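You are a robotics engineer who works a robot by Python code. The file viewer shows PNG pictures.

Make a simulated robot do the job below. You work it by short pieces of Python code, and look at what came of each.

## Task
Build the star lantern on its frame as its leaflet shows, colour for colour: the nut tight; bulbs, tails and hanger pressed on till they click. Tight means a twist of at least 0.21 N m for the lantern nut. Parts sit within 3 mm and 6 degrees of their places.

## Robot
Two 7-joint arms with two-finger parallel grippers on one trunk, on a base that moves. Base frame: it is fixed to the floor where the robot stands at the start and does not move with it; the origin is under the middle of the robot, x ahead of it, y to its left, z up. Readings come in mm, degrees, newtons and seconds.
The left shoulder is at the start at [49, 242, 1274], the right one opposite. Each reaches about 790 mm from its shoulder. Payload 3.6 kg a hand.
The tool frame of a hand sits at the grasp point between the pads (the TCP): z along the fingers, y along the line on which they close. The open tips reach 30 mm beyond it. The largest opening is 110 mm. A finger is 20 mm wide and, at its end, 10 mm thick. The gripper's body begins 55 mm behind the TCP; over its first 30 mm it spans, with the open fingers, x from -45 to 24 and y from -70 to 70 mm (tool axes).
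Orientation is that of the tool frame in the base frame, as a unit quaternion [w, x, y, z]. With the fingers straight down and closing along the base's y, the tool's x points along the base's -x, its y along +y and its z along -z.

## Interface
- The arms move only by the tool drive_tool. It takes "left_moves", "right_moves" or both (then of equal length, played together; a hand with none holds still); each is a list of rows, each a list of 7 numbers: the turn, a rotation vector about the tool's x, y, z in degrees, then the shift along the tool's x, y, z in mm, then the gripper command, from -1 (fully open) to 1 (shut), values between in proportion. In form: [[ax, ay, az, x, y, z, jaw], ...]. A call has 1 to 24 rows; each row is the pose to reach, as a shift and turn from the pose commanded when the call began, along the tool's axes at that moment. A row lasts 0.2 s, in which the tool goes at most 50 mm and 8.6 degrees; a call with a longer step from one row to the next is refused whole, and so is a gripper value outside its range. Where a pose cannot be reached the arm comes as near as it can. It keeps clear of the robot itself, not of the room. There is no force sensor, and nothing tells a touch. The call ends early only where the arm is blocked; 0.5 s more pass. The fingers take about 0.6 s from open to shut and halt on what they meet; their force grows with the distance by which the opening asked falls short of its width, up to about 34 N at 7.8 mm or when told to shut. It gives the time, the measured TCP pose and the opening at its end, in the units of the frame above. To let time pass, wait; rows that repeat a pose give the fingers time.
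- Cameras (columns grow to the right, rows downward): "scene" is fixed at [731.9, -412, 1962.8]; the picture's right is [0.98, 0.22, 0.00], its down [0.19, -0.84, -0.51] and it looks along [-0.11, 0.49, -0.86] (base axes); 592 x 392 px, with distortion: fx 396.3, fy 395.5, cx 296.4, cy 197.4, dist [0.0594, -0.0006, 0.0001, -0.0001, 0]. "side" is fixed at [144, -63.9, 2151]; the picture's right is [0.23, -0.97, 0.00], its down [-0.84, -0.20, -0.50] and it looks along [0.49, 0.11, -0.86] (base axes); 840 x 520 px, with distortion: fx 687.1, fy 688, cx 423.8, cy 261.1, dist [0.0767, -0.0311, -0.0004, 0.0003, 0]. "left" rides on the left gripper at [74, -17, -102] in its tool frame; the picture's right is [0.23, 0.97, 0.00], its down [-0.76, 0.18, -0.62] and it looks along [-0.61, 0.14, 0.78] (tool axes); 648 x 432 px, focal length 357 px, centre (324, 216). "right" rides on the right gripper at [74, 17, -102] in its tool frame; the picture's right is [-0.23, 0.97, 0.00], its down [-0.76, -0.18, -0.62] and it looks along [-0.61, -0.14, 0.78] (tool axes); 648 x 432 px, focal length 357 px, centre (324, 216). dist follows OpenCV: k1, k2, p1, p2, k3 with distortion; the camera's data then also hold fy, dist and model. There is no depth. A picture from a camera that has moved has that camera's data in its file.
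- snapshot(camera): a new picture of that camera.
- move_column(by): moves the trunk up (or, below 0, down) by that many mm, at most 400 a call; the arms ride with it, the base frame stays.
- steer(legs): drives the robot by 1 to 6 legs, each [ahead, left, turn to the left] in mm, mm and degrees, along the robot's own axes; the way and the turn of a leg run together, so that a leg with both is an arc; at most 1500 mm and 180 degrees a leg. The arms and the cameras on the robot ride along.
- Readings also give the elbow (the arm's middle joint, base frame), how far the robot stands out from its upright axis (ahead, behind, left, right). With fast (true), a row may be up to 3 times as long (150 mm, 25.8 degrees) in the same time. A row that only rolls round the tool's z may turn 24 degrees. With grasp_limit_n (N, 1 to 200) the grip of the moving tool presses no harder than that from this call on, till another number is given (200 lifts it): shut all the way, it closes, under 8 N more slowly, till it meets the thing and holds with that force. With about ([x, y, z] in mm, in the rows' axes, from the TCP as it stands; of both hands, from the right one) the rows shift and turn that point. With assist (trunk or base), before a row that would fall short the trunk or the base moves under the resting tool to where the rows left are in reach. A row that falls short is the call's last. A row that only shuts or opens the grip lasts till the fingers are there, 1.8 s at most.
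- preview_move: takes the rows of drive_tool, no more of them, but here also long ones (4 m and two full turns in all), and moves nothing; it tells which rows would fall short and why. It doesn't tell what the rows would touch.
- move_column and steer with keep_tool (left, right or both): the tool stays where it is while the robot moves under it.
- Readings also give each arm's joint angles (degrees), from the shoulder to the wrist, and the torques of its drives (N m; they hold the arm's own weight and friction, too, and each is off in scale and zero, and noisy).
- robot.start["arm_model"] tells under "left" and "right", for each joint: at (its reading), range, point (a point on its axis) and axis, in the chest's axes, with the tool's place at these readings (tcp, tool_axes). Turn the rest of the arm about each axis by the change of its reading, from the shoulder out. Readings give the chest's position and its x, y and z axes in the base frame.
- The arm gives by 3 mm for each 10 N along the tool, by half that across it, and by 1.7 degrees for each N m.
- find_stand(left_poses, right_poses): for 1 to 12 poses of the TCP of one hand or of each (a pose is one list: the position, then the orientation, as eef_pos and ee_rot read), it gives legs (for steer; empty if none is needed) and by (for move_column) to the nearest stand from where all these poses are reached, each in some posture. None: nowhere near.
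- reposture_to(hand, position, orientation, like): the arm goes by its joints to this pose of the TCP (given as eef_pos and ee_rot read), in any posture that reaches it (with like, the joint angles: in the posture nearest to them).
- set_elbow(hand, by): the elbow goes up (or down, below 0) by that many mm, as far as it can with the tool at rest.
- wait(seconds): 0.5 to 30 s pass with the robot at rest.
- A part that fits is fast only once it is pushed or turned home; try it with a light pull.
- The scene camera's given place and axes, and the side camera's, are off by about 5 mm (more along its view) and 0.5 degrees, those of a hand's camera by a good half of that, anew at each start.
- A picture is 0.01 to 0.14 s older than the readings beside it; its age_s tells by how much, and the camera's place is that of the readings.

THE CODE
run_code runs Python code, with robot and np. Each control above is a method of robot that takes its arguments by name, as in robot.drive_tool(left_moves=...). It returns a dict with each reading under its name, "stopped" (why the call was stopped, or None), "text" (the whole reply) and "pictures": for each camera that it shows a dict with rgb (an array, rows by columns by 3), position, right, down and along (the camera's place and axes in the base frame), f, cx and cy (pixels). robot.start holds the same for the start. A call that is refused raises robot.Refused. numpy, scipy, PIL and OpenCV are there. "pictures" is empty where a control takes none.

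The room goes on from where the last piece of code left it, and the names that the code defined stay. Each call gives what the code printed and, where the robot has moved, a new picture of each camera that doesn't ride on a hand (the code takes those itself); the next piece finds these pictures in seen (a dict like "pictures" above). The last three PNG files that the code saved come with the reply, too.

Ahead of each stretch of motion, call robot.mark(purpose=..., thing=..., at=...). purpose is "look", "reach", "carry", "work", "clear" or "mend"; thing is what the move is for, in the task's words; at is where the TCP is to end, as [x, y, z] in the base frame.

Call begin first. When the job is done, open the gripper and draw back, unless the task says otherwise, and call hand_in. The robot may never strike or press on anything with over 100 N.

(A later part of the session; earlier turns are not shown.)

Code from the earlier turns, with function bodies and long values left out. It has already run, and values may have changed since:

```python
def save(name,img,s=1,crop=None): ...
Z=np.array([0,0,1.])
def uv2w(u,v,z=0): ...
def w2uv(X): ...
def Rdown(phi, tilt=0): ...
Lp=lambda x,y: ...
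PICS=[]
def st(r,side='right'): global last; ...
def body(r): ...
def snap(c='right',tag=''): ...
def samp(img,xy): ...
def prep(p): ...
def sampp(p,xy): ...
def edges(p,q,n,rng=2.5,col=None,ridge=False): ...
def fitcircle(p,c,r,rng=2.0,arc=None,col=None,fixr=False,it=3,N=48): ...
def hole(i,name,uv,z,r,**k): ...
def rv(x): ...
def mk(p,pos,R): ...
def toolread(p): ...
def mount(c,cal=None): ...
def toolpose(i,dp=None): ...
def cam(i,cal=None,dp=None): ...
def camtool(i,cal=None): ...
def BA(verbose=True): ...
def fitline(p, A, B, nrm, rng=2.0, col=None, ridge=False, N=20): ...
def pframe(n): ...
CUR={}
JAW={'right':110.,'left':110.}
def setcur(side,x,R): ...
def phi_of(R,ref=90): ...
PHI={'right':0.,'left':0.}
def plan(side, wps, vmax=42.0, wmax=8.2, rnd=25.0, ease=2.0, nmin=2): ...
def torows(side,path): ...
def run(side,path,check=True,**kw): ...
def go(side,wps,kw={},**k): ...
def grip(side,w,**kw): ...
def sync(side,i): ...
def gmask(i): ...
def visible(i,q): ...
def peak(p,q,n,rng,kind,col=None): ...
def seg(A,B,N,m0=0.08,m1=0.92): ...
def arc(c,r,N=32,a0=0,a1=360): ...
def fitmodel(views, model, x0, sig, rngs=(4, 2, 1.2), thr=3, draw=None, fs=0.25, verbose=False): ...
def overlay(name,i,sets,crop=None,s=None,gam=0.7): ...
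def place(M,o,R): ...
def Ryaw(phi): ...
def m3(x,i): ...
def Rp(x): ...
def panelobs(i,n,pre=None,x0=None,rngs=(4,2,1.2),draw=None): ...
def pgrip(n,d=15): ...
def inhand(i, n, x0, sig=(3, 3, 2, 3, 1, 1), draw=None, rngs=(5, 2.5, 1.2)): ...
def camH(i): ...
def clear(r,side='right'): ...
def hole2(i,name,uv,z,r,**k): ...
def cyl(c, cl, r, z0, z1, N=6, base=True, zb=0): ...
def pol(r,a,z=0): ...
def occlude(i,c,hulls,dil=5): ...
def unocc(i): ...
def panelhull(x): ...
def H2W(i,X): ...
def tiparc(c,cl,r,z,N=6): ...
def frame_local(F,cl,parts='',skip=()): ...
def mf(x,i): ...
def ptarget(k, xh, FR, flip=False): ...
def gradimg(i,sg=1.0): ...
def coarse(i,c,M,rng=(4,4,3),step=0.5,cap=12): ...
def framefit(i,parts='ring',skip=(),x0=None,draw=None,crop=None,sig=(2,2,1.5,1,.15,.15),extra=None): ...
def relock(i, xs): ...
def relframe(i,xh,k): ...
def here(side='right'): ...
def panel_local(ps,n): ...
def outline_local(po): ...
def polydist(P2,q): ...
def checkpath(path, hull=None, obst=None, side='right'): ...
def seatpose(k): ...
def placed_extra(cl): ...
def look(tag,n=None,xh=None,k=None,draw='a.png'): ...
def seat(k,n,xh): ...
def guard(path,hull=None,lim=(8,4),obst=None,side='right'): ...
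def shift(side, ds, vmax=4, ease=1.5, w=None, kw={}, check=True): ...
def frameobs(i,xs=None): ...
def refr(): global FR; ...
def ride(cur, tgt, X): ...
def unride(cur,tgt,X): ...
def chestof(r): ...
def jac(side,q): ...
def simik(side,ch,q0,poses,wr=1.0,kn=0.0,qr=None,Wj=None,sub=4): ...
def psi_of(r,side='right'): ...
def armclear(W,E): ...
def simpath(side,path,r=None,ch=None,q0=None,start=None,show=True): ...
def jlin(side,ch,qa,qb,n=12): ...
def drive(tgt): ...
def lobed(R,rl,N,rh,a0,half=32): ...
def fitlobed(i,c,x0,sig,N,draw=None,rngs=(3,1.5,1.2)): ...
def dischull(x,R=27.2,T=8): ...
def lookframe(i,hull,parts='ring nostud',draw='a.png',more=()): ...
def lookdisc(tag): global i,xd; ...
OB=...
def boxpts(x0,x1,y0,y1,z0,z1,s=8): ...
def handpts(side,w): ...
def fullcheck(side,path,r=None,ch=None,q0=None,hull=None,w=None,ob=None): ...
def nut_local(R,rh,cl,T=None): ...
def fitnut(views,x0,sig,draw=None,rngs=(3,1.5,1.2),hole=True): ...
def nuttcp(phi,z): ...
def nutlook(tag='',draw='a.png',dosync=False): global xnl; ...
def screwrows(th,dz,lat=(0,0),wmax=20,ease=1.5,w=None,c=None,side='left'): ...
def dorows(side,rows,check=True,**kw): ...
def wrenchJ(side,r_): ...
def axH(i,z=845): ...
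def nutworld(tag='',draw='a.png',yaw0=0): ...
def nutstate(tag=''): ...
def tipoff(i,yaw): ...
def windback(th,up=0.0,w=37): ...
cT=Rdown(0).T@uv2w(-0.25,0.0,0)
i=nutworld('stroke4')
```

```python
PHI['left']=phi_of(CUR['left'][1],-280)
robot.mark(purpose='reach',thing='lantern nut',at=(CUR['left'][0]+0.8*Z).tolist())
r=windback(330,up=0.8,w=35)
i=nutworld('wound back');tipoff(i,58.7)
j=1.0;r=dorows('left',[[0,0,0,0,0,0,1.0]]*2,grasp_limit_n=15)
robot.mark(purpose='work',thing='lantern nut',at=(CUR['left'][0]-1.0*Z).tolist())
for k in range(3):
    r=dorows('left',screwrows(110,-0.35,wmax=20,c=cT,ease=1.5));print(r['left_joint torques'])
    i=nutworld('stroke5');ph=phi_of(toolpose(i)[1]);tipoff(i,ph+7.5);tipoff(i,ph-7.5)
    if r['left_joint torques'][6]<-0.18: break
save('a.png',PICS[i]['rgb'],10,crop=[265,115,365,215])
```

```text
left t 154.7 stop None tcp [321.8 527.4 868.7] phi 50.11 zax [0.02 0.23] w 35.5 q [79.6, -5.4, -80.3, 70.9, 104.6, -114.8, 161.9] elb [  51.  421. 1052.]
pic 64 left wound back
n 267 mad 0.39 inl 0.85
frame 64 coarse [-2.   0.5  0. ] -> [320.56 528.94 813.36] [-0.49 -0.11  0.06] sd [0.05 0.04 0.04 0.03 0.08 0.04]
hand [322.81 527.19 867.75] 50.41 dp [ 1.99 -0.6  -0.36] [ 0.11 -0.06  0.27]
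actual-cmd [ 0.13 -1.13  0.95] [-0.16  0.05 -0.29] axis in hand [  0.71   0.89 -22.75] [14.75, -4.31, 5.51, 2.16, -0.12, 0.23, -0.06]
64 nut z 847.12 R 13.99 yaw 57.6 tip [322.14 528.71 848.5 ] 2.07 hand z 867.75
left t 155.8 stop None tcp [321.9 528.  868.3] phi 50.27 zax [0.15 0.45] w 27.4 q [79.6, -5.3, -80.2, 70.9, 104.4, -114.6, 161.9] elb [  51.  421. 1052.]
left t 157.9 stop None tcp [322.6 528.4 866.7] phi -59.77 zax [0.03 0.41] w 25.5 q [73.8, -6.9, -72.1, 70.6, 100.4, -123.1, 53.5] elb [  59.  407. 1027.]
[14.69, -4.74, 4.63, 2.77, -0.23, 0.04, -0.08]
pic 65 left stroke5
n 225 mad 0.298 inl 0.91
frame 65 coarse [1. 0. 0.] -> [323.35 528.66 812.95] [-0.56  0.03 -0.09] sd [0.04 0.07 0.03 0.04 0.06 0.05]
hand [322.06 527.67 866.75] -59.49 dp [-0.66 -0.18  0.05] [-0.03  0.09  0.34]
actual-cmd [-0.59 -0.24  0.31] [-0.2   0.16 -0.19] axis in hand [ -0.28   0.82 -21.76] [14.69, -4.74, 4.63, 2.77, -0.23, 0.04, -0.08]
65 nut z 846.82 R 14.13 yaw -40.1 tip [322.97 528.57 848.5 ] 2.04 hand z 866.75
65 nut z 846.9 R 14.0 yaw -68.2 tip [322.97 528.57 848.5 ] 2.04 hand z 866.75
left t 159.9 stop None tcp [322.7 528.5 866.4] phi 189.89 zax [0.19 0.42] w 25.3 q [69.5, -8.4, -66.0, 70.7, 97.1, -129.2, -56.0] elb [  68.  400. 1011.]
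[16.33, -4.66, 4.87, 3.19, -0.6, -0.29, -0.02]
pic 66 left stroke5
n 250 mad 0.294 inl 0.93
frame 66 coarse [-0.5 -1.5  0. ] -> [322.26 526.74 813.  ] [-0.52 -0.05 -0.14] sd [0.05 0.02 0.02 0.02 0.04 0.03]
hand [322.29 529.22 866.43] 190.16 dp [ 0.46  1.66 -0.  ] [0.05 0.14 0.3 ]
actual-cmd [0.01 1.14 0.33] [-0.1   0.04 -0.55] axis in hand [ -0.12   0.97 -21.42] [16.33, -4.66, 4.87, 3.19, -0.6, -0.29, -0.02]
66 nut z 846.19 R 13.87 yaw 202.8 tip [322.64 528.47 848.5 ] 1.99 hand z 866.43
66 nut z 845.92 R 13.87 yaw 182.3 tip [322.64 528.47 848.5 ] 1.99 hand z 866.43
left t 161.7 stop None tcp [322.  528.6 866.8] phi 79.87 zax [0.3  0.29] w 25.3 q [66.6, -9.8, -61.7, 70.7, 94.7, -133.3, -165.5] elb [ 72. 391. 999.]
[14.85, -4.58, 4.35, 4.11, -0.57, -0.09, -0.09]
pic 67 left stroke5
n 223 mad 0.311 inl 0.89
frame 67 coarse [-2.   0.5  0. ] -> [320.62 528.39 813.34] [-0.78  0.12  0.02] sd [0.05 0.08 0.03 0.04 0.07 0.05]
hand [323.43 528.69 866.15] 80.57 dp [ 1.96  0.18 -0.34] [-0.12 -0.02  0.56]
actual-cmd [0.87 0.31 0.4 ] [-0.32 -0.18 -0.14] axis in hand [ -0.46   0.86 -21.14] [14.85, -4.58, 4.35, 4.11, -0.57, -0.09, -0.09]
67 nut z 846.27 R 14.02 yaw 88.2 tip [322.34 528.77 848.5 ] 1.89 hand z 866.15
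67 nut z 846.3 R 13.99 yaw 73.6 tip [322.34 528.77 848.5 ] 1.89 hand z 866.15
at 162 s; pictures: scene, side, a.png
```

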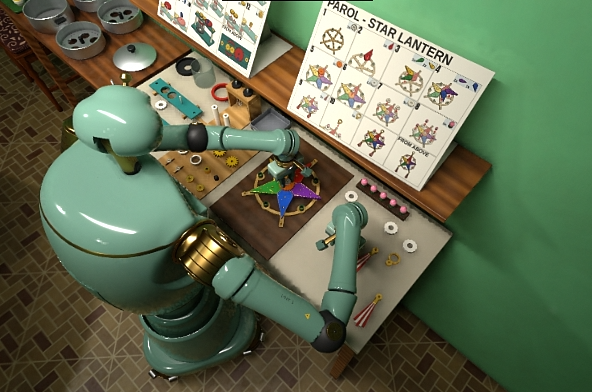

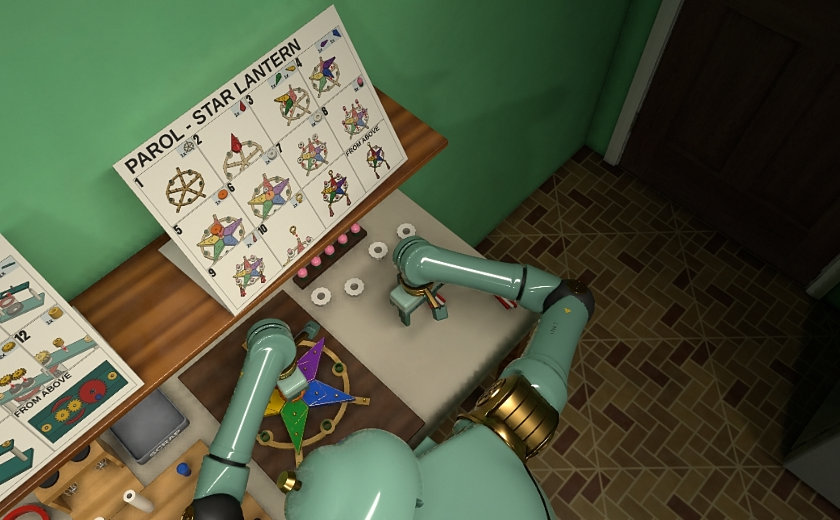

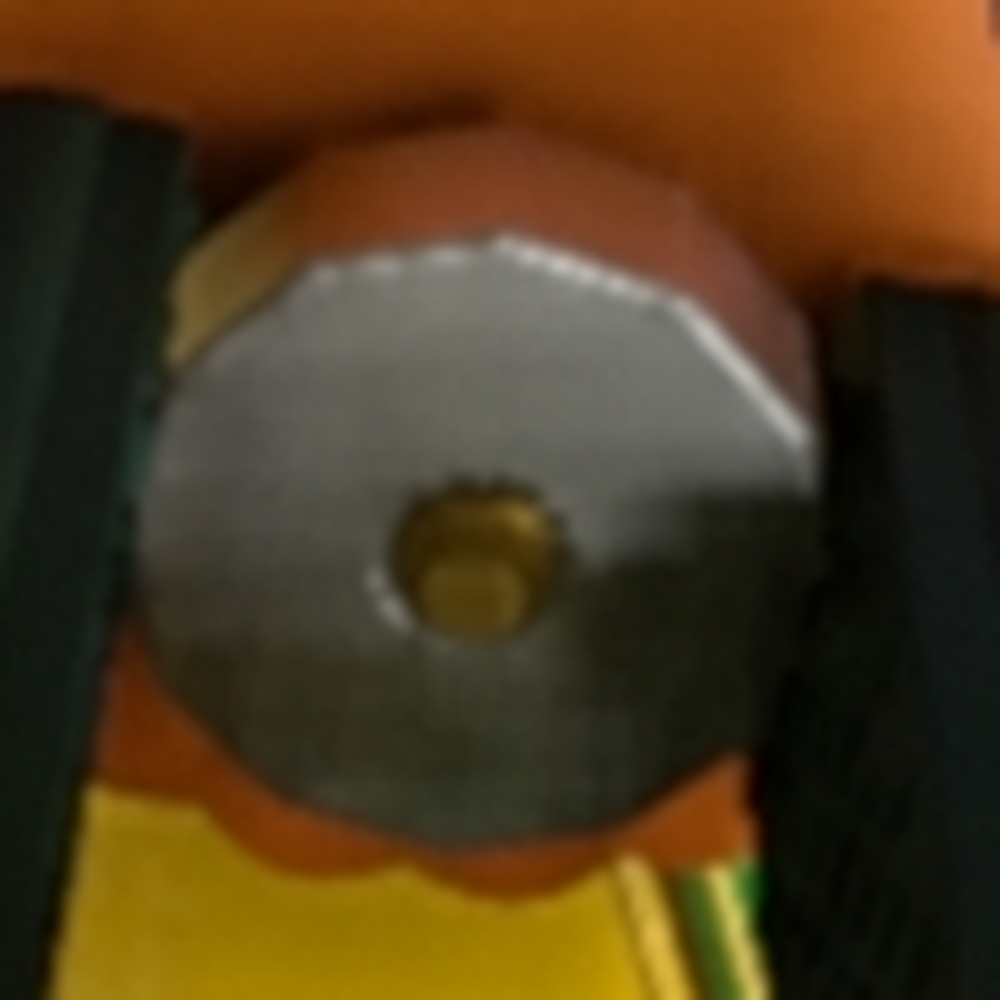

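```python
PHI['left']=phi_of(CUR['left'][1],-280)
robot.mark(purpose='reach',thing='lantern nut',at=(CUR['left'][0]+0.5*Z).tolist())
r=windback(330,up=0.5,w=35)
i=nutworld('wound back');tipoff(i,43.6);save('b.png',PICS[i]['rgb'],6,crop=[235,70,395,230])
r=dorows('left',[[0,0,0,0,0,0,1.0]]*3,grasp_limit_n=15)
robot.mark(purpose='work',thing='lantern nut',at=(CUR['left'][0]-0.3*Z).tolist())
def tighten(th,dz=-0.1,wmax=15):
    r=dorows('left',screwrows(th,dz,wmax=wmax,c=cT,ease=1.5));print(r['left_joint torques'])
    i=nutworld('tighten');ph=phi_of(toolpose(i)[1]);print('phi',ph);tipoff(i,ph+7.5);tipoff(i,ph-7.5)
    save('a.png',PICS[i]['rgb'],6,crop=[235,70,395,230]);return r
r=tighten(70,-0.2)
```

```text
left t 165.9 stop None tcp [321.9 529.2 866.3] phi 50.52 zax [0.04 0.46] w 35.4 q [79.2, -5.6, -80.1, 70.6, 103.9, -114.7, 161.9] elb [  54.  421. 1051.]
pic 68 left wound back
n 270 mad 0.376 inl 0.86
frame 68 coarse [-1.5  0.5  0. ] -> [321.07 528.83 813.55] [-0.58 -0.02  0.09] sd [0.05 0.04 0.03 0.02 0.06 0.04]
hand [323.16 528.4  865.62] 50.85 dp [ 1.45 -0.39 -0.55] [ 0.02 -0.09  0.36]
actual-cmd [ 0.48  0.08 -0.62] [-0.07  0.02  0.14] axis in hand [ -0.46   0.38 -20.62] [15.49, -4.22, 5.14, 2.18, 0.02, 0.07, -0.09]
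68 nut z 846.28 R 13.96 yaw 42.8 tip [322.46 528.66 848.5 ] 1.91 hand z 865.62
left t 167.2 stop None tcp [322.1 529.  866.8] phi 50.36 zax [-0.08  0.47] w 27.5 q [79.4, -5.8, -80.1, 70.2, 104.2, -115.0, 161.9] elb [  55.  420. 1050.]
left t 169.0 stop None tcp [322.6 528.5 866.6] phi -19.65 zax [0.01 0.73] w 27.1 q [75.3, -6.4, -74.5, 71.0, 101.0, -120.7, 93.4] elb [  57.  410. 1031.]
[13.43, -4.7, 4.58, 3.22, 0.4, 0.27, -0.07]
pic 69 left tighten
n 240 mad 0.29 inl 0.92
frame 69 coarse [0.  1.5 0.5] -> [322.36 530.07 813.54] [-0.47  0.04 -0.04] sd [0.04 0.03 0.02 0.02 0.03 0.04]
hand [322.55 527.16 865.88] -19.44 dp [ 0.29 -1.58 -0.54] [-0.04  0.04  0.25]
actual-cmd [-0.21 -0.89 -0.17] [ 0.14  0.13 -0.15] axis in hand [ -0.29   1.01 -20.89] [13.43, -4.7, 4.58, 3.22, 0.4, 0.27, -0.07]
phi -19.44449026274424
69 nut z 845.87 R 13.98 yaw -23.2 tip [322.69 528.53 848.5 ] 1.89 hand z 865.88
69 nut z 845.81 R 13.94 yaw -23.2 tip [322.69 528.53 848.5 ] 1.89 hand z 865.88
at 169 s; pictures: scene, side, b.png, a.png
```

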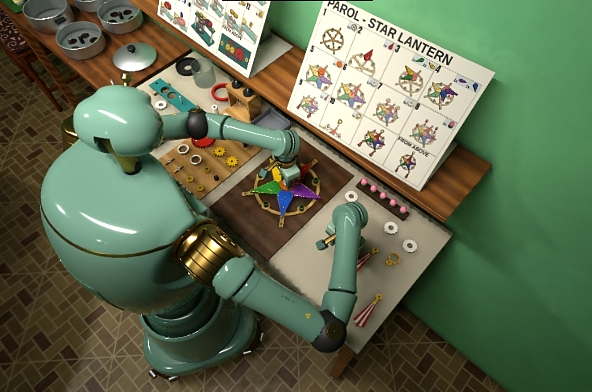

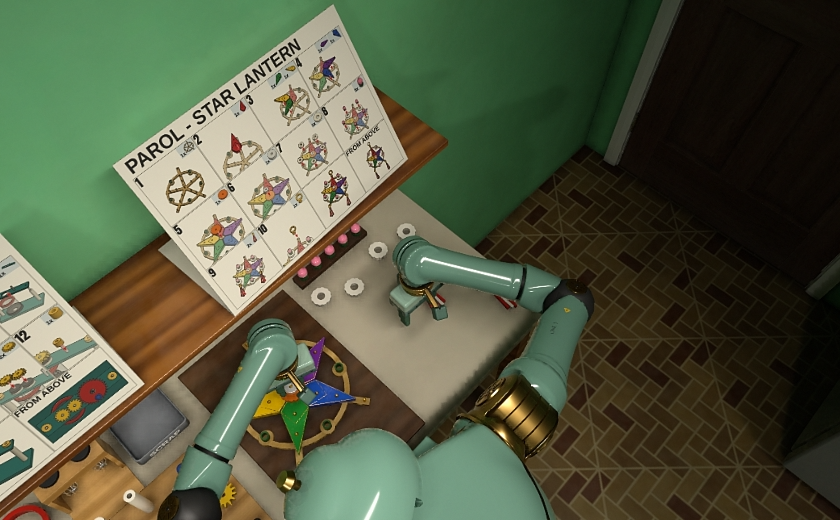

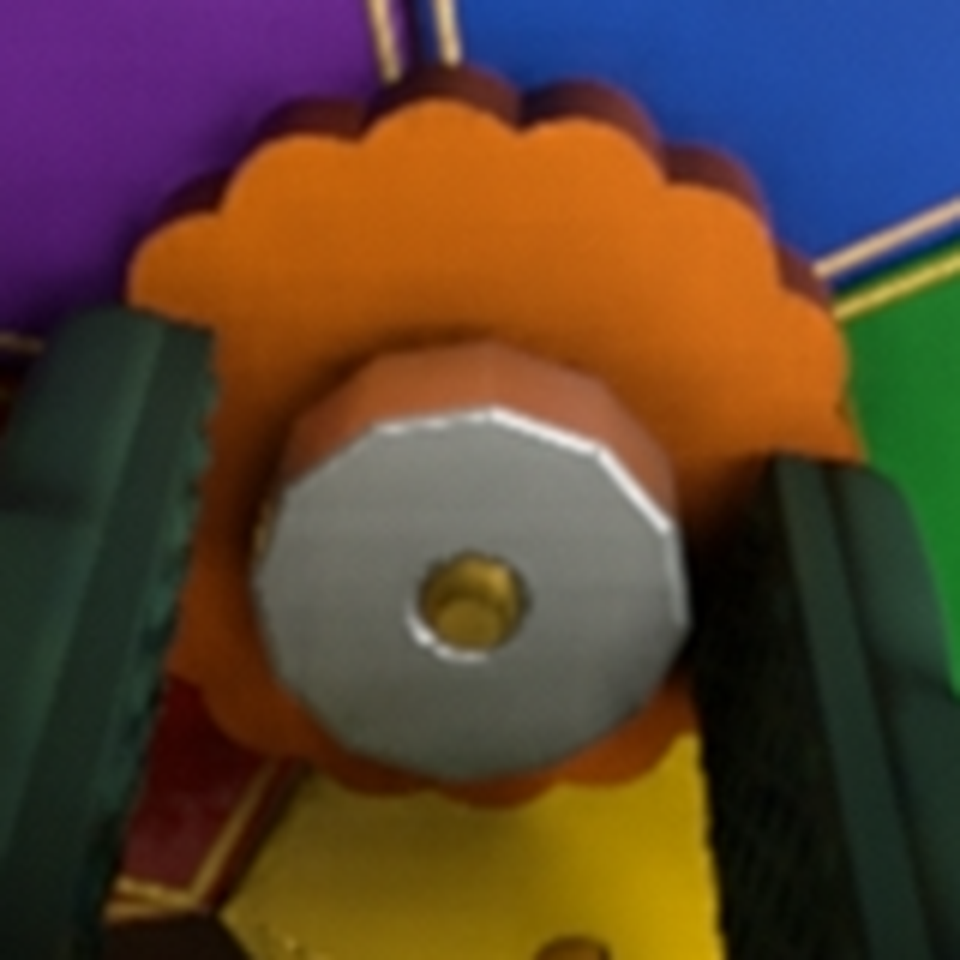

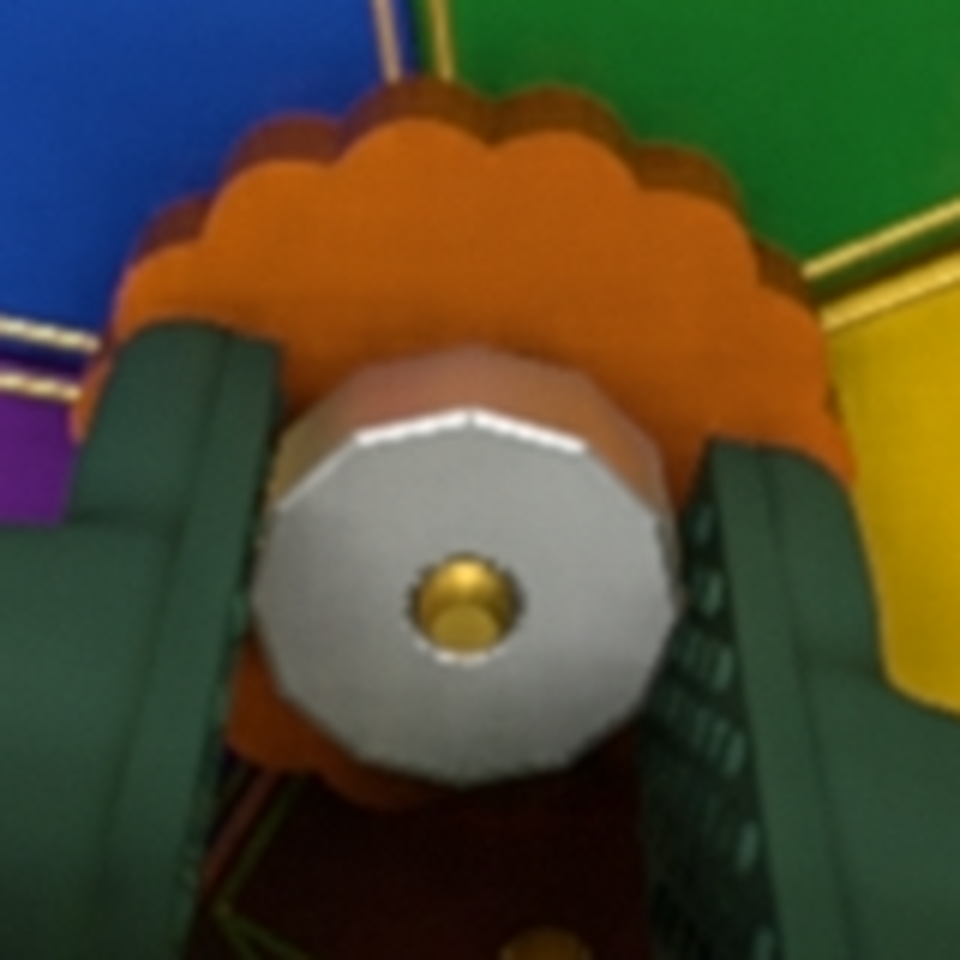

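```python
robot.mark(purpose='work',thing='lantern nut',at=(CUR['left'][0]-0.3*Z).tolist())
for th in (50,35,35):
    r=tighten(th,-0.1)
    if r['left_joint torques'][6]<-0.16: break
```

```text
left t 170.3 stop None tcp [321.7 528.3 866.7] phi -69.87 zax [0.16 0.2 ] w 25.5 q [73.5, -7.0, -71.7, 70.7, 100.2, -123.5, 43.6] elb [  59.  409. 1025.]
[14.38, -4.56, 4.71, 3.43, -0.22, 0.19, -0.07]
pic 70 left tighten
n 222 mad 0.424 inl 0.86
frame 70 coarse [1.5 0.5 0.5] -> [323.98 529.47 813.45] [-0.67 -0.19 -0.12] sd [0.03 0.08 0.04 0.03 0.07 0.06]
hand [320.96 527.21 866.09] -69.42 dp [-1.27 -1.21 -0.45] [0.19 0.12 0.45]
actual-cmd [-1.65 -0.69  0.15] [-0.12  0.09 -0.13] axis in hand [ -0.45   1.92 -21.1 ] [14.38, -4.56, 4.71, 3.43, -0.22, 0.19, -0.07]
phi -69.42270326722456
70 nut z 845.82 R 14.02 yaw -61.5 tip [322.74 528.31 848.5 ] 1.8 hand z 866.09
70 nut z 845.79 R 14.1 yaw -72.5 tip [322.74 528.31 848.5 ] 1.8 hand z 866.09
left t 171.4 stop None tcp [321.7 528.8 866.6] phi 255.33 zax [0.07 0.36] w 25.5 q [71.5, -7.6, -68.9, 70.8, 98.6, -126.3, 9.2] elb [  63.  402. 1016.]
[14.07, -4.4, 3.87, 3.29, 0.08, -0.03, -0.02]
pic 71 left tighten
n 232 mad 0.321 inl 0.88
frame 71 coarse [ 1.  -0.5  0.5] -> [323.53 527.86 813.72] [-0.33  0.1  -0.22] sd [0.05 0.07 0.03 0.04 0.07 0.05]
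hand [321.02 528.84 865.99] 255.45 dp [-0.72  0.68 -0.72] [-0.1   0.22  0.11]
actual-cmd [-1.44  0.96  0.15] [-0.29  0.23 -0.25] axis in hand [  0.06   1.7  -20.99] [14.07, -4.4, 3.87, 3.29, 0.08, -0.03, -0.02]
phi 255.4522457095477
71 nut z 846.11 R 13.94 yaw 262.0 tip [322.87 528.64 848.5 ] 1.89 hand z 865.99
71 nut z 846.06 R 13.85 yaw 250.0 tip [322.87 528.64 848.5 ] 1.89 hand z 865.99
left t 172.6 stop None tcp [321.7 528.7 866.5] phi 220.23 zax [0.08 0.45] w 25.5 q [70.5, -8.0, -67.5, 70.8, 97.7, -127.7, -25.8] elb [  65.  399. 1014.]
[14.5, -4.89, 4.16, 3.47, -0.31, 0.04, -0.15]
pic 72 left tighten
n 181 mad 0.285 inl 0.91
frame 72 coarse [-0.  -1.5  0. ] -> [322.86 526.88 813.09] [-0.65 -0.   -0.18] sd [0.07 0.03 0.03 0.03 0.05 0.05]
hand [321.39 529.71 865.89] 220.67 dp [-0.11  1.56 -0.09] [0.   0.18 0.43]
actual-cmd [-0.95  1.75  0.15] [-0.06  0.16 -0.04] axis in hand [-1.000e-02  1.900e+00 -2.088e+01] [14.5, -4.89, 4.16, 3.47, -0.31, 0.04, -0.15]
phi 220.669857159007
72 nut z 845.21 R 13.8 yaw 228.5 tip [322.76 528.49 848.5 ] 1.95 hand z 865.89
72 nut z 845.53 R 13.71 yaw 212.3 tip [322.76 528.49 848.5 ] 1.95 hand z 865.89
at 173 s; pictures: scene, side, a.png
```

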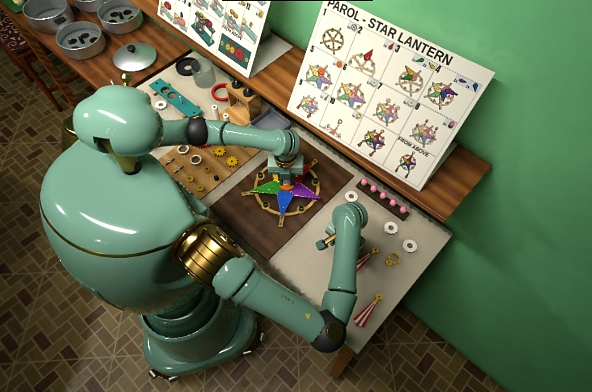

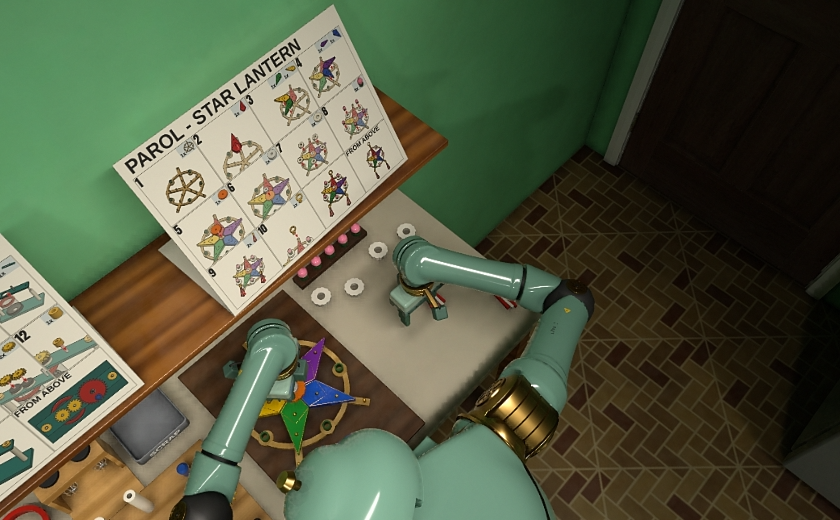

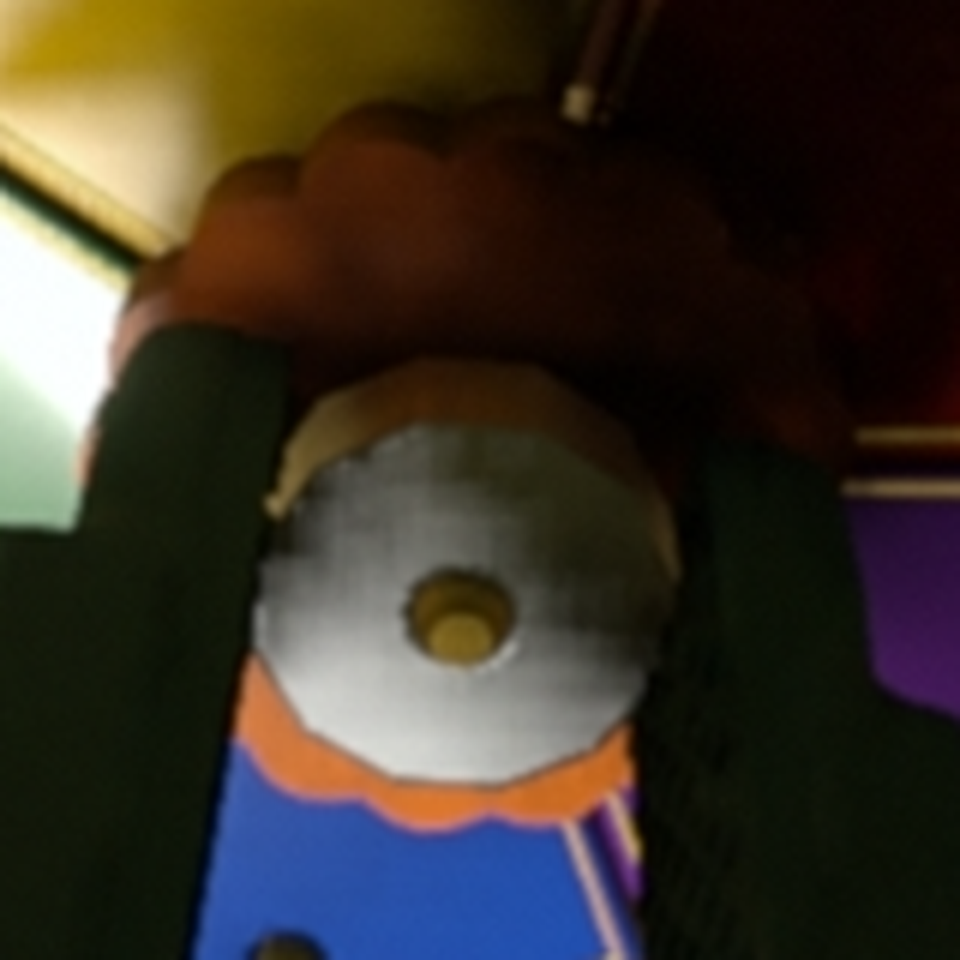

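```python
def j7(n=6):
    out=[]
    for k in range(n):
        s_=robot.snapshot(camera='left');out.append(s_.get('left_joint torques',[np.nan]*7)[6])
    return out
print(j7())
cT=Rdown(0).T@uv2w(-0.1,1.2,0)
r=tighten(20,-0.05,wmax=10);print(j7())
```

```text
[nan, nan, nan, nan, nan, nan]
left t 173.8 stop None tcp [322.1 528.8 866.5] phi 200.35 zax [0.22 0.28] w 25.5 q [70.0, -8.3, -66.6, 70.5, 97.4, -128.4, -45.7] elb [  68.  402. 1012.]
[15.71, -5.98, 4.69, 3.93, -0.29, 0.05, -0.25]
pic 73 left tighten
n 167 mad 0.313 inl 0.87
frame 73 coarse [-1.  -1.  -0.5] -> [322.31 527.56 813.07] [-0.58 -0.53 -0.06] sd [0.08 0.03 0.03 0.03 0.06 0.06]
hand [321.79 528.83 865.79] 200.72 dp [ 0.35  0.39 -0.06] [0.53 0.06 0.36]
actual-cmd [-0.88  0.62  0.1 ] [ 0.27 -0.02  0.01] axis in hand [ -0.48   0.9  -20.79] [15.71, -5.98, 4.69, 3.93, -0.29, 0.05, -0.25]
phi 200.72033742922594
73 nut z 846.82 R 13.55 yaw 210.4 tip [322.28 528.43 848.5 ] 1.97 hand z 865.79
73 nut z 846.88 R 13.69 yaw 194.2 tip [322.28 528.43 848.5 ] 1.97 hand z 865.79
[nan, nan, nan, nan, nan, nan]
at 174 s; pictures: scene, side, a.png
```

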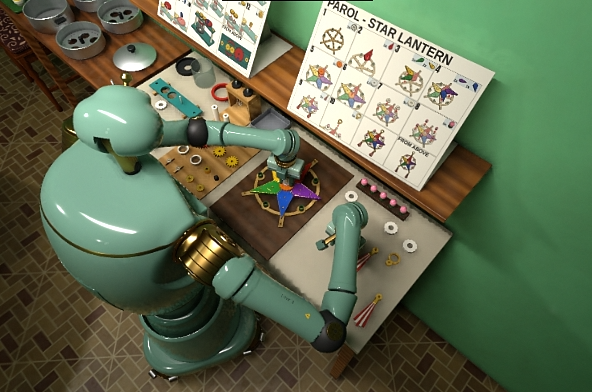

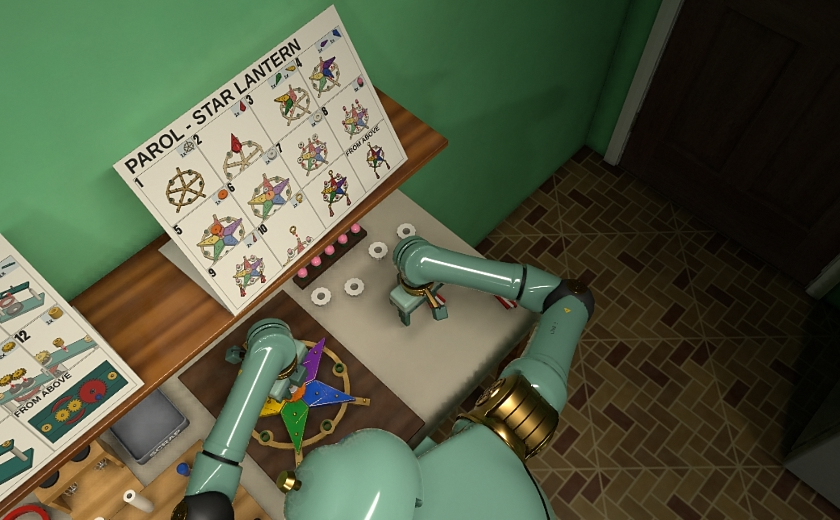

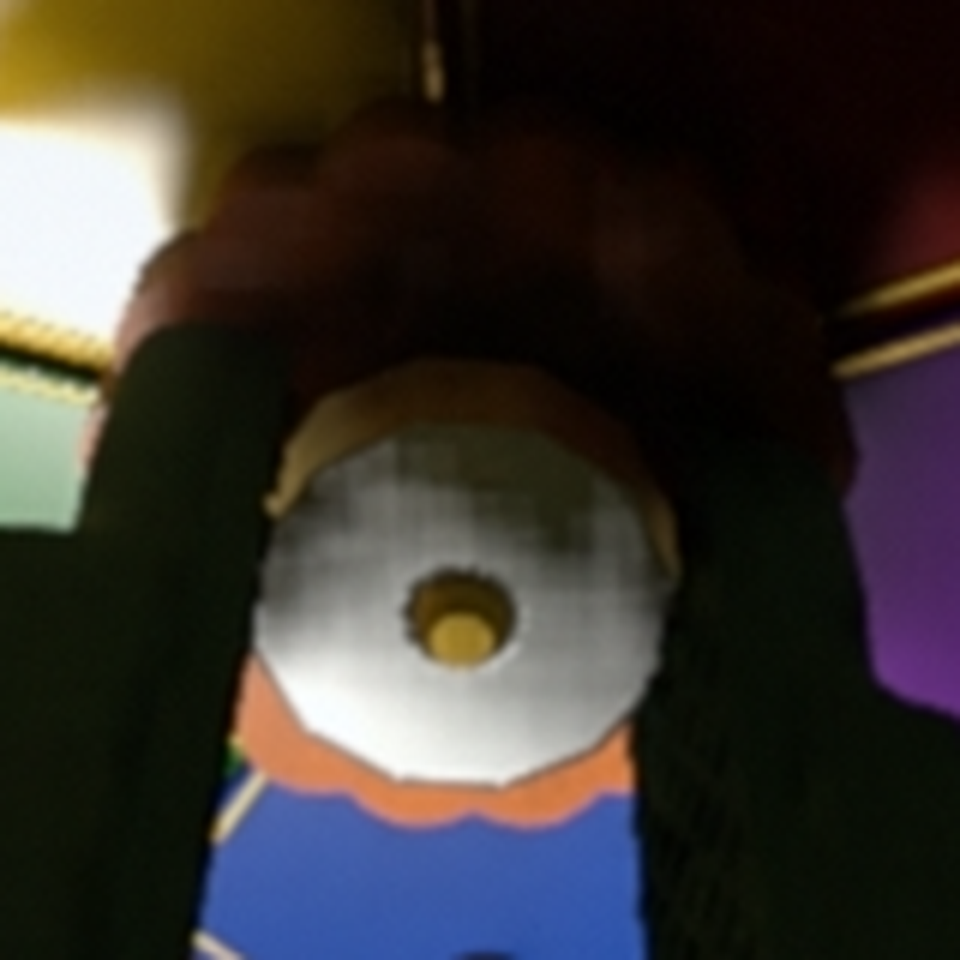

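```python
r=tighten(25,-0.05,wmax=10)
```

```text
left t 174.9 stop None tcp [322.4 529.8 866.7] phi 175.69 zax [0.15 0.45] w 26.9 q [68.6, -8.9, -64.6, 70.6, 96.2, -130.5, -70.1] elb [  69.  396. 1006.]
[13.11, -5.51, 3.34, 4.32, 0.46, 0.07, -0.25]
pic 74 left tighten
n 214 mad 0.293 inl 0.94
frame 74 coarse [-1.  -1.5  1. ] -> [322.3  526.59 813.83] [-0.9  -0.13  0.09] sd [0.08 0.05 0.03 0.05 0.05 0.07]
hand [322.28 530.33 865.96] 176.42 dp [ 0.2   1.74 -0.83] [ 0.13 -0.09  0.68]
actual-cmd [-0.9   2.01  0.31] [-0.   -0.15  0.71] axis in hand [ -0.36   2.06 -20.94] [13.11, -5.51, 3.34, 4.32, 0.46, 0.07, -0.25]
phi 176.4163274278045
74 nut z 845.21 R 13.83 yaw 196.0 tip [322.45 528.35 848.5 ] 2.08 hand z 865.96
74 nut z 845.22 R 13.82 yaw 166.4 tip [322.45 528.35 848.5 ] 2.08 hand z 865.96
at 175 s; pictures: scene, side, a.png
```

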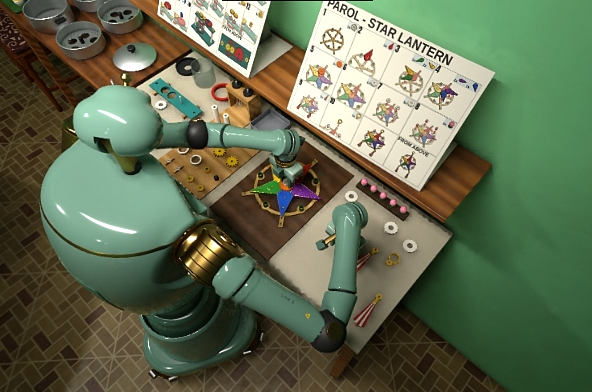

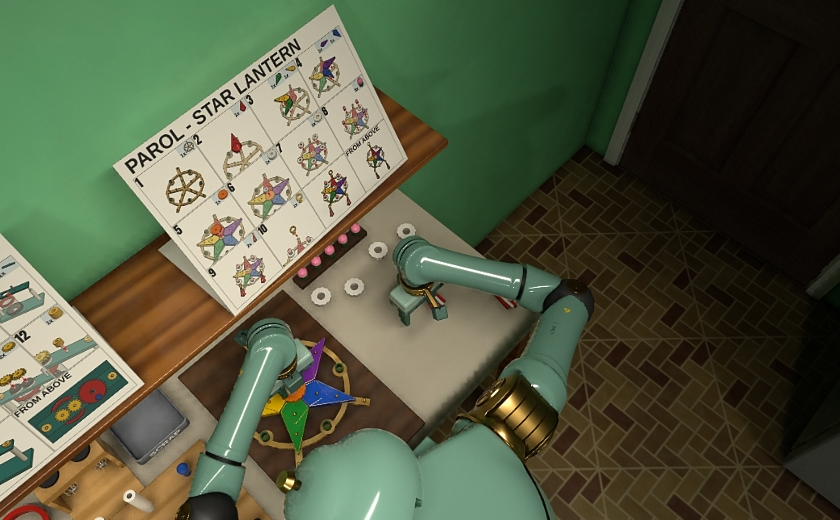

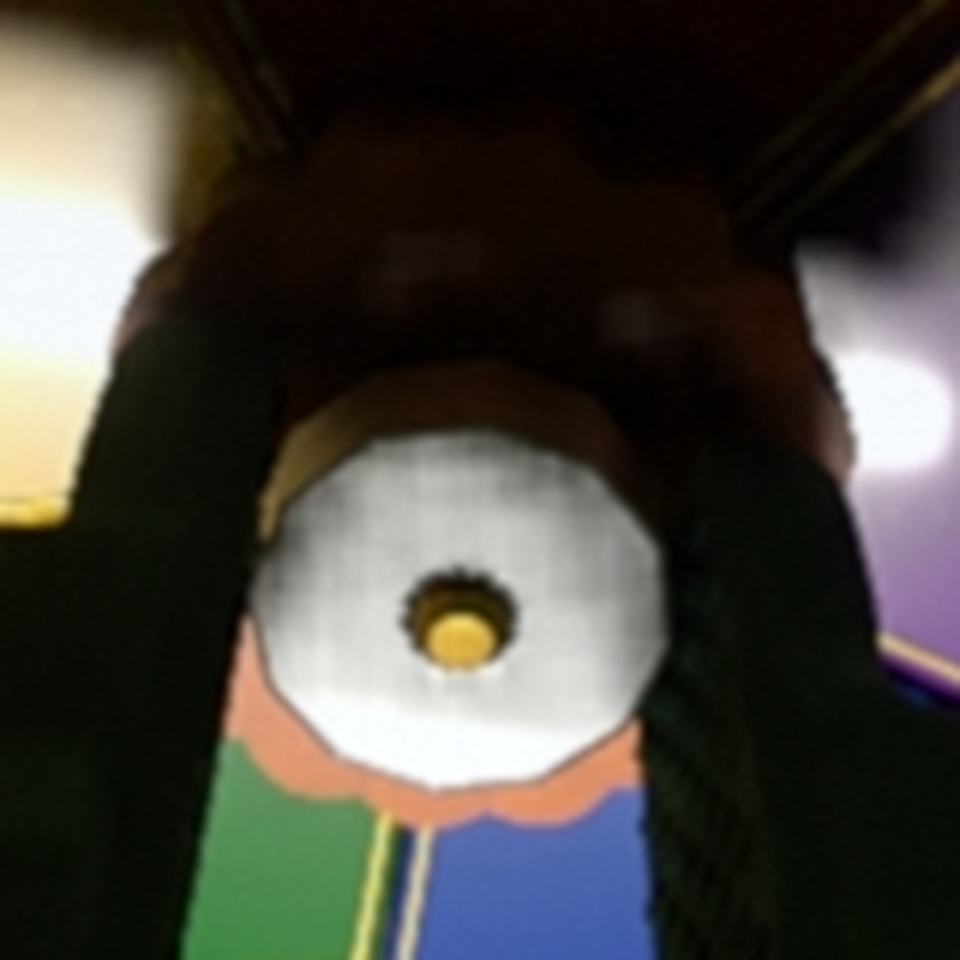

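```python
robot.mark(purpose='work',thing='lantern nut',at=(CUR['left'][0]).tolist())
r=grip('left',0,grasp_limit_n=27);print(r['left_joint torques'])
r=tighten(14,0,wmax=7)
```

```text
left t 175.4 stop None tcp [322.5 529.7 866.7] phi 175.44 zax [0.15 0.45] w 26.7 q [68.6, -8.9, -64.7, 70.8, 96.2, -130.5, -70.3] elb [  68.  396. 1006.]
[12.98, -5.82, 3.55, 4.27, 0.43, 0.18, -0.29]
left t 176.5 stop None tcp [322.1 528.  867.2] phi 161.47 zax [-0.12  0.4 ] w 27.1 q [68.3, -9.0, -64.3, 70.8, 96.3, -131.1, -83.8] elb [  69.  393. 1005.]
[15.14, -6.41, 4.46, 4.18, -0.01, 0.1, -0.21]
pic 75 left tighten
n 205 mad 0.293 inl 0.95
frame 75 coarse [-2. -1.  0.] -> [321.06 527.47 813.17] [-1.03 -0.11  0.08] sd [0.09 0.06 0.03 0.06 0.05 0.07]
hand [322.8  529.34 865.99] 162.31 dp [ 1.45  0.88 -0.17] [ 0.11 -0.08  0.81]
actual-cmd [-0.67  1.05  0.34] [-0.01  0.04  0.6 ] axis in hand [ -0.12   1.1  -20.98] [15.14, -6.41, 4.46, 4.18, -0.01, 0.1, -0.21]
phi 162.30952828886518
75 nut z 845.26 R 13.78 yaw 164.5 tip [322.59 528.24 848.5 ] 2.12 hand z 865.99
75 nut z 845.26 R 13.82 yaw 164.5 tip [322.59 528.24 848.5 ] 2.12 hand z 865.99
at 176 s; pictures: scene, side, a.png
```

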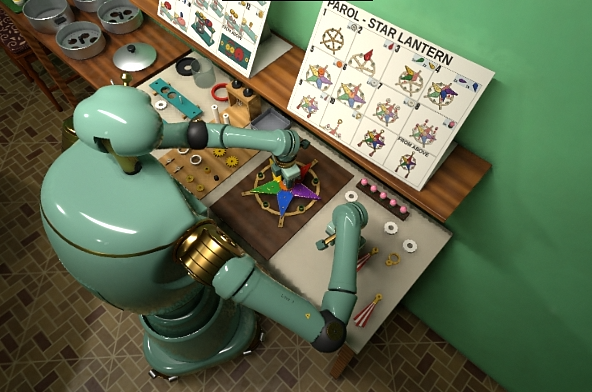

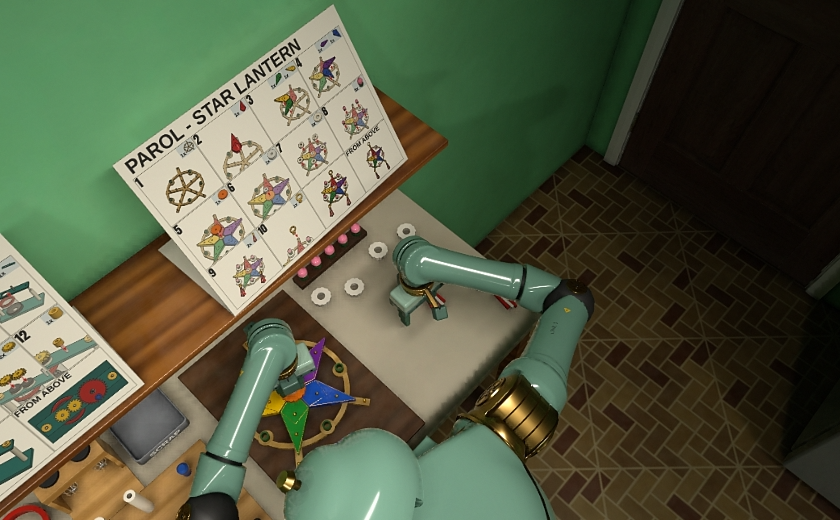

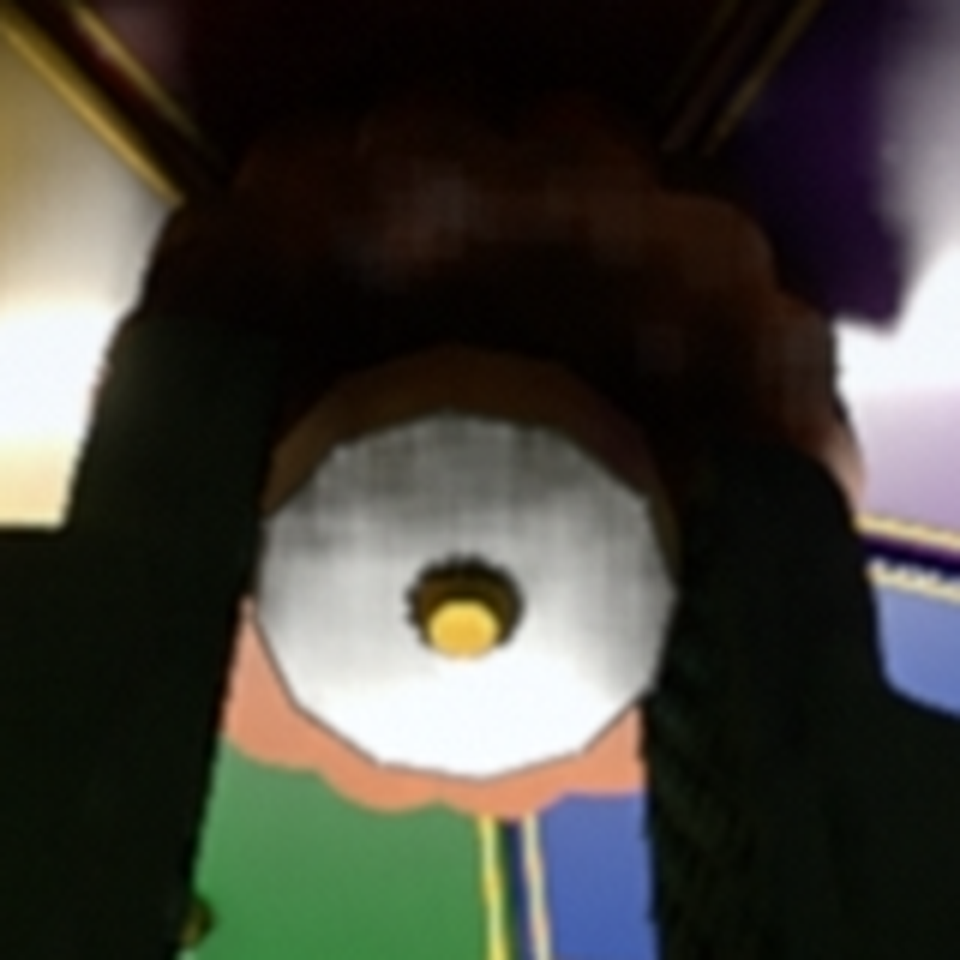

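```python
r=tighten(36,0,wmax=9)
```

```text
left t 178.0 stop None tcp [322.9 528.  865.9] phi 125.96 zax [0.01 0.41] w 25.4 q [67.8, -9.6, -63.3, 70.4, 95.8, -132.2, -119.2] elb [  72.  392. 1004.]
[14.01, -7.59, 4.13, 4.73, 0.38, 0.25, -0.46]
pic 76 left tighten
n 266 mad 0.342 inl 0.84
frame 76 coarse [-2.5 -2.5 -1. ] -> [320.86 527.09 812.74] [-1.01  0.07  0.18] sd [0.03 0.05 0.03 0.02 0.04 0.05]
hand [324.   529.91 866.39] 126.78 dp [1.55 1.45 0.26] [-0.07 -0.18  0.79]
actual-cmd [-0.1   2.01  0.75] [-0.23 -0.04  1.07] axis in hand [ -0.39   2.1  -21.38] [14.01, -7.59, 4.13, 4.73, 0.38, 0.25, -0.46]
phi 126.77596805318069
76 nut z 845.26 R 13.82 yaw 122.4 tip [322.22 528.53 848.5 ] 2.02 hand z 866.39
76 nut z 845.26 R 13.75 yaw 121.3 tip [322.22 528.53 848.5 ] 2.02 hand z 866.39
at 178 s; pictures: scene, side, a.png
```

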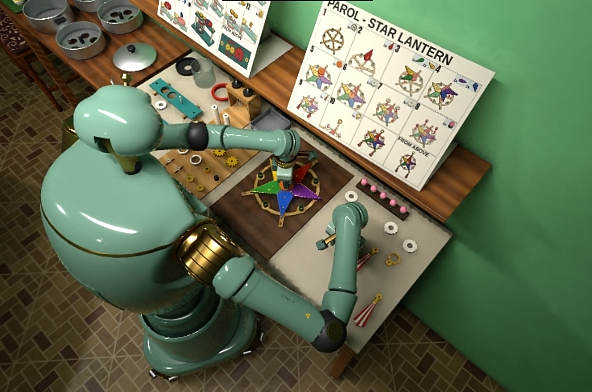

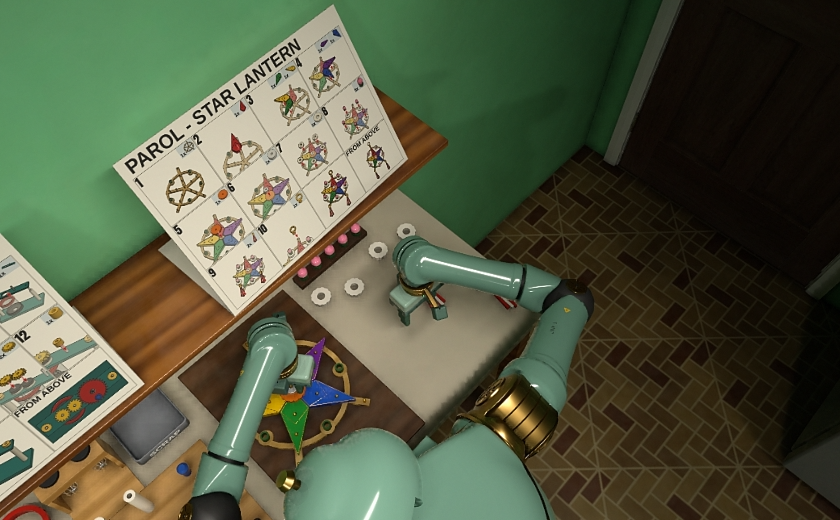

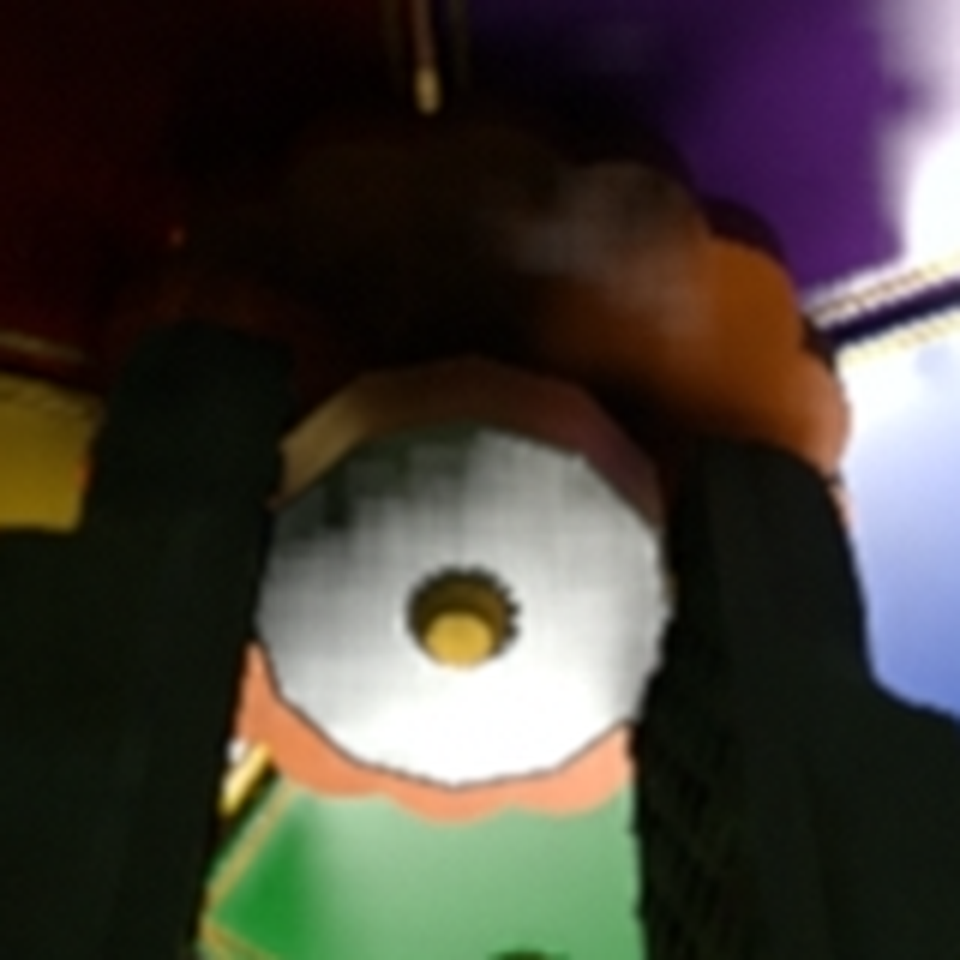

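```python
PHI['left']=phi_of(CUR['left'][1],-234);print(PHI,here('left'))
print(OB)
c=here('left');ph=PHI['left']
JAW['left']=40
wps=[(c[0],c[1],890,ph+8,44),(250,490,900,ph+50,50),(100,470,930,-130,58),(-150,465,938,-30,60),(-303,474,880,0,60),(-304,476,858,0,60)]
path=plan('left',wps,vmax=42,wmax=18,rnd=30)
o,cl,mg=fullcheck('left',path);guard(path,None,side='left')
for a,(q,E) in zip(path,o): print(w2uv(a[0]).round(),round(a[3]),q.round(),E.round())
try: print(robot.preview_move(left_moves=torows('left',path[:24]))['text'])
except Exception as e: print(e)
```

```text
{'right': np.float64(-3.1265505314007953), 'left': np.float64(-234.29577150205841)} [324.10563507 527.89995858 865.64659017]
{'post1': (-169, 378, 4, 940), 'post2': (-398, 379, 4, 940), 'bpin': (-240, 533, 3, 864), 'jar': (-278, 683, 42, 892), 'sp1': (-60, 560, 9, 908), 'sp2': (-1, 560, 9, 908), 'stand': (-45, 690, 65, 935), 'knob': (78, 560, 9, 842), 'gpin': (-60, 452, 4, 835), 'stud': (322.6, 528.45, 3, 849), 'plate0': (np.int64(-400), 534, 28.5, 821.5), 'plate1': (np.int64(-380), 534, 28.5, 821.5), 'plate2': (np.int64(-360), 534, 28.5, 821.5), 'plate3': (np.int64(-340), 534, 28.5, 821.5), 'plate4': (np.int64(-320), 534, 28.5, 821.5), 'plate5': (np.int64(-300), 534, 28.5, 821.5), 'plate6': (np.int64(-280), 534, 28.5, 821.5), 'plate7': (np.int64(-260), 534, 28.5, 821.5), 'plate8': (np.int64(-240), 534, 28.5, 821.5), 'plate9': (np.int64(-220), 534, 28.5, 821.5), 'plate10': (np.int64(-200), 534, 28.5, 821.5), 'plate11': (np.int64(-180), 534, 28.5, 821.5)}
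shelf clearance wrist/forearm/elbow [ 12.  37. 112.] joint margins [87. 14. 68. 21. 42. 28. 58.] elbow z min 1009 end [ 74.  82. -79.  89. 113. -89.  33.] [-310.  197. 1128.]
rows 19 [('stud', 16.7, 'hand', 0), ('plate3', 20.6, 'hand', 18), ('plate7', 20.7, 'hand', 18), ('plate6', 20.9, 'hand', 18), ('plate4', 22.5, 'hand', 18), ('plate2', 23.0, 'hand', 18)]
rows 19 min shelf 12.3 min obstacle 16.7 at row 0.75
[324. 528. 876.] -231 [  69.   -9.  -63.   71.   98. -134. -114.] [  71.  397. 1009.]
[309. 520. 891.] -218 [  71.   -5.  -65.   78.  105. -136.  -96.] [  51.  405. 1015.]
[278. 504. 896.] -200 [  72.    2.  -69.   88.  111. -136.  -73.] [  11.  412. 1019.]
[243. 491. 902.] -183 [  75.   10.  -72.   97.  115. -133.  -53.] [ -31.  416. 1030.]
[203. 484. 909.] -167 [  77.   18.  -74.  105.  118. -130.  -38.] [ -73.  415. 1043.]
[163. 478. 917.] -153 [  79.   25.  -75.  111.  119. -128.  -26.] [-114.  407. 1057.]
[122. 473. 925.] -138 [  81.   33.  -75.  116.  121. -125.  -14.] [-153.  394. 1072.]
[ 82. 470. 930.] -123 [  82.   41.  -75.  120.  122. -122.   -4.] [-190.  373. 1084.]
[ 40. 469. 932.] -106 [  83.   49.  -76.  122.  121. -119.    6.] [-222.  348. 1094.]
[ -1. 468. 933.] -90 [  83.   56.  -75.  123.  121. -117.   14.] [-250.  319. 1104.]
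[-42. 467. 935.] -73 [  83.   63.  -75.  123.  121. -114.   23.] [-272.  289. 1113.]
[-84. 466. 936.] -57 [  83.   70.  -75.  121.  121. -112.   30.] [-288.  260. 1122.]
[-125.  466.  937.] -40 [  83.   75.  -75.  119.  121. -110.   38.] [-300.  234. 1131.]
[-166.  466.  931.] -27 [  82.   80.  -76.  115.  120. -107.   42.] [-307.  213. 1135.]
[-204.  468.  917.] -19 [  80.   82.  -76.  109.  117. -103.   40.] [-310.  199. 1137.]
[-243.  470.  903.] -12 [ 78.  83. -77. 103. 116. -99.  38.] [-312.  192. 1137.]
[-282.  473.  888.] -4 [ 77.  84. -78.  96. 115. -95.  36.] [-312.  190. 1136.]
[-304.  475.  868.] 0 [ 75.  83. -79.  90. 114. -91.  34.] [-311.  194. 1131.]
[-304.  476.  858.] 0 [ 74.  82. -79.  89. 113. -89.  33.] [-310.  197. 1128.]
left hand would fall short: row 13, 14, 15, 16, 17, 18, 19 (row 13: joint 6, 7 at its end (1 is at the shoulder); short by 16.0 mm and 115.0 degrees; another posture of the arm reaches the last pose; with assist the robot looks for a place from which the rows are in reach)
at 178 s; pictures: scene, side
```

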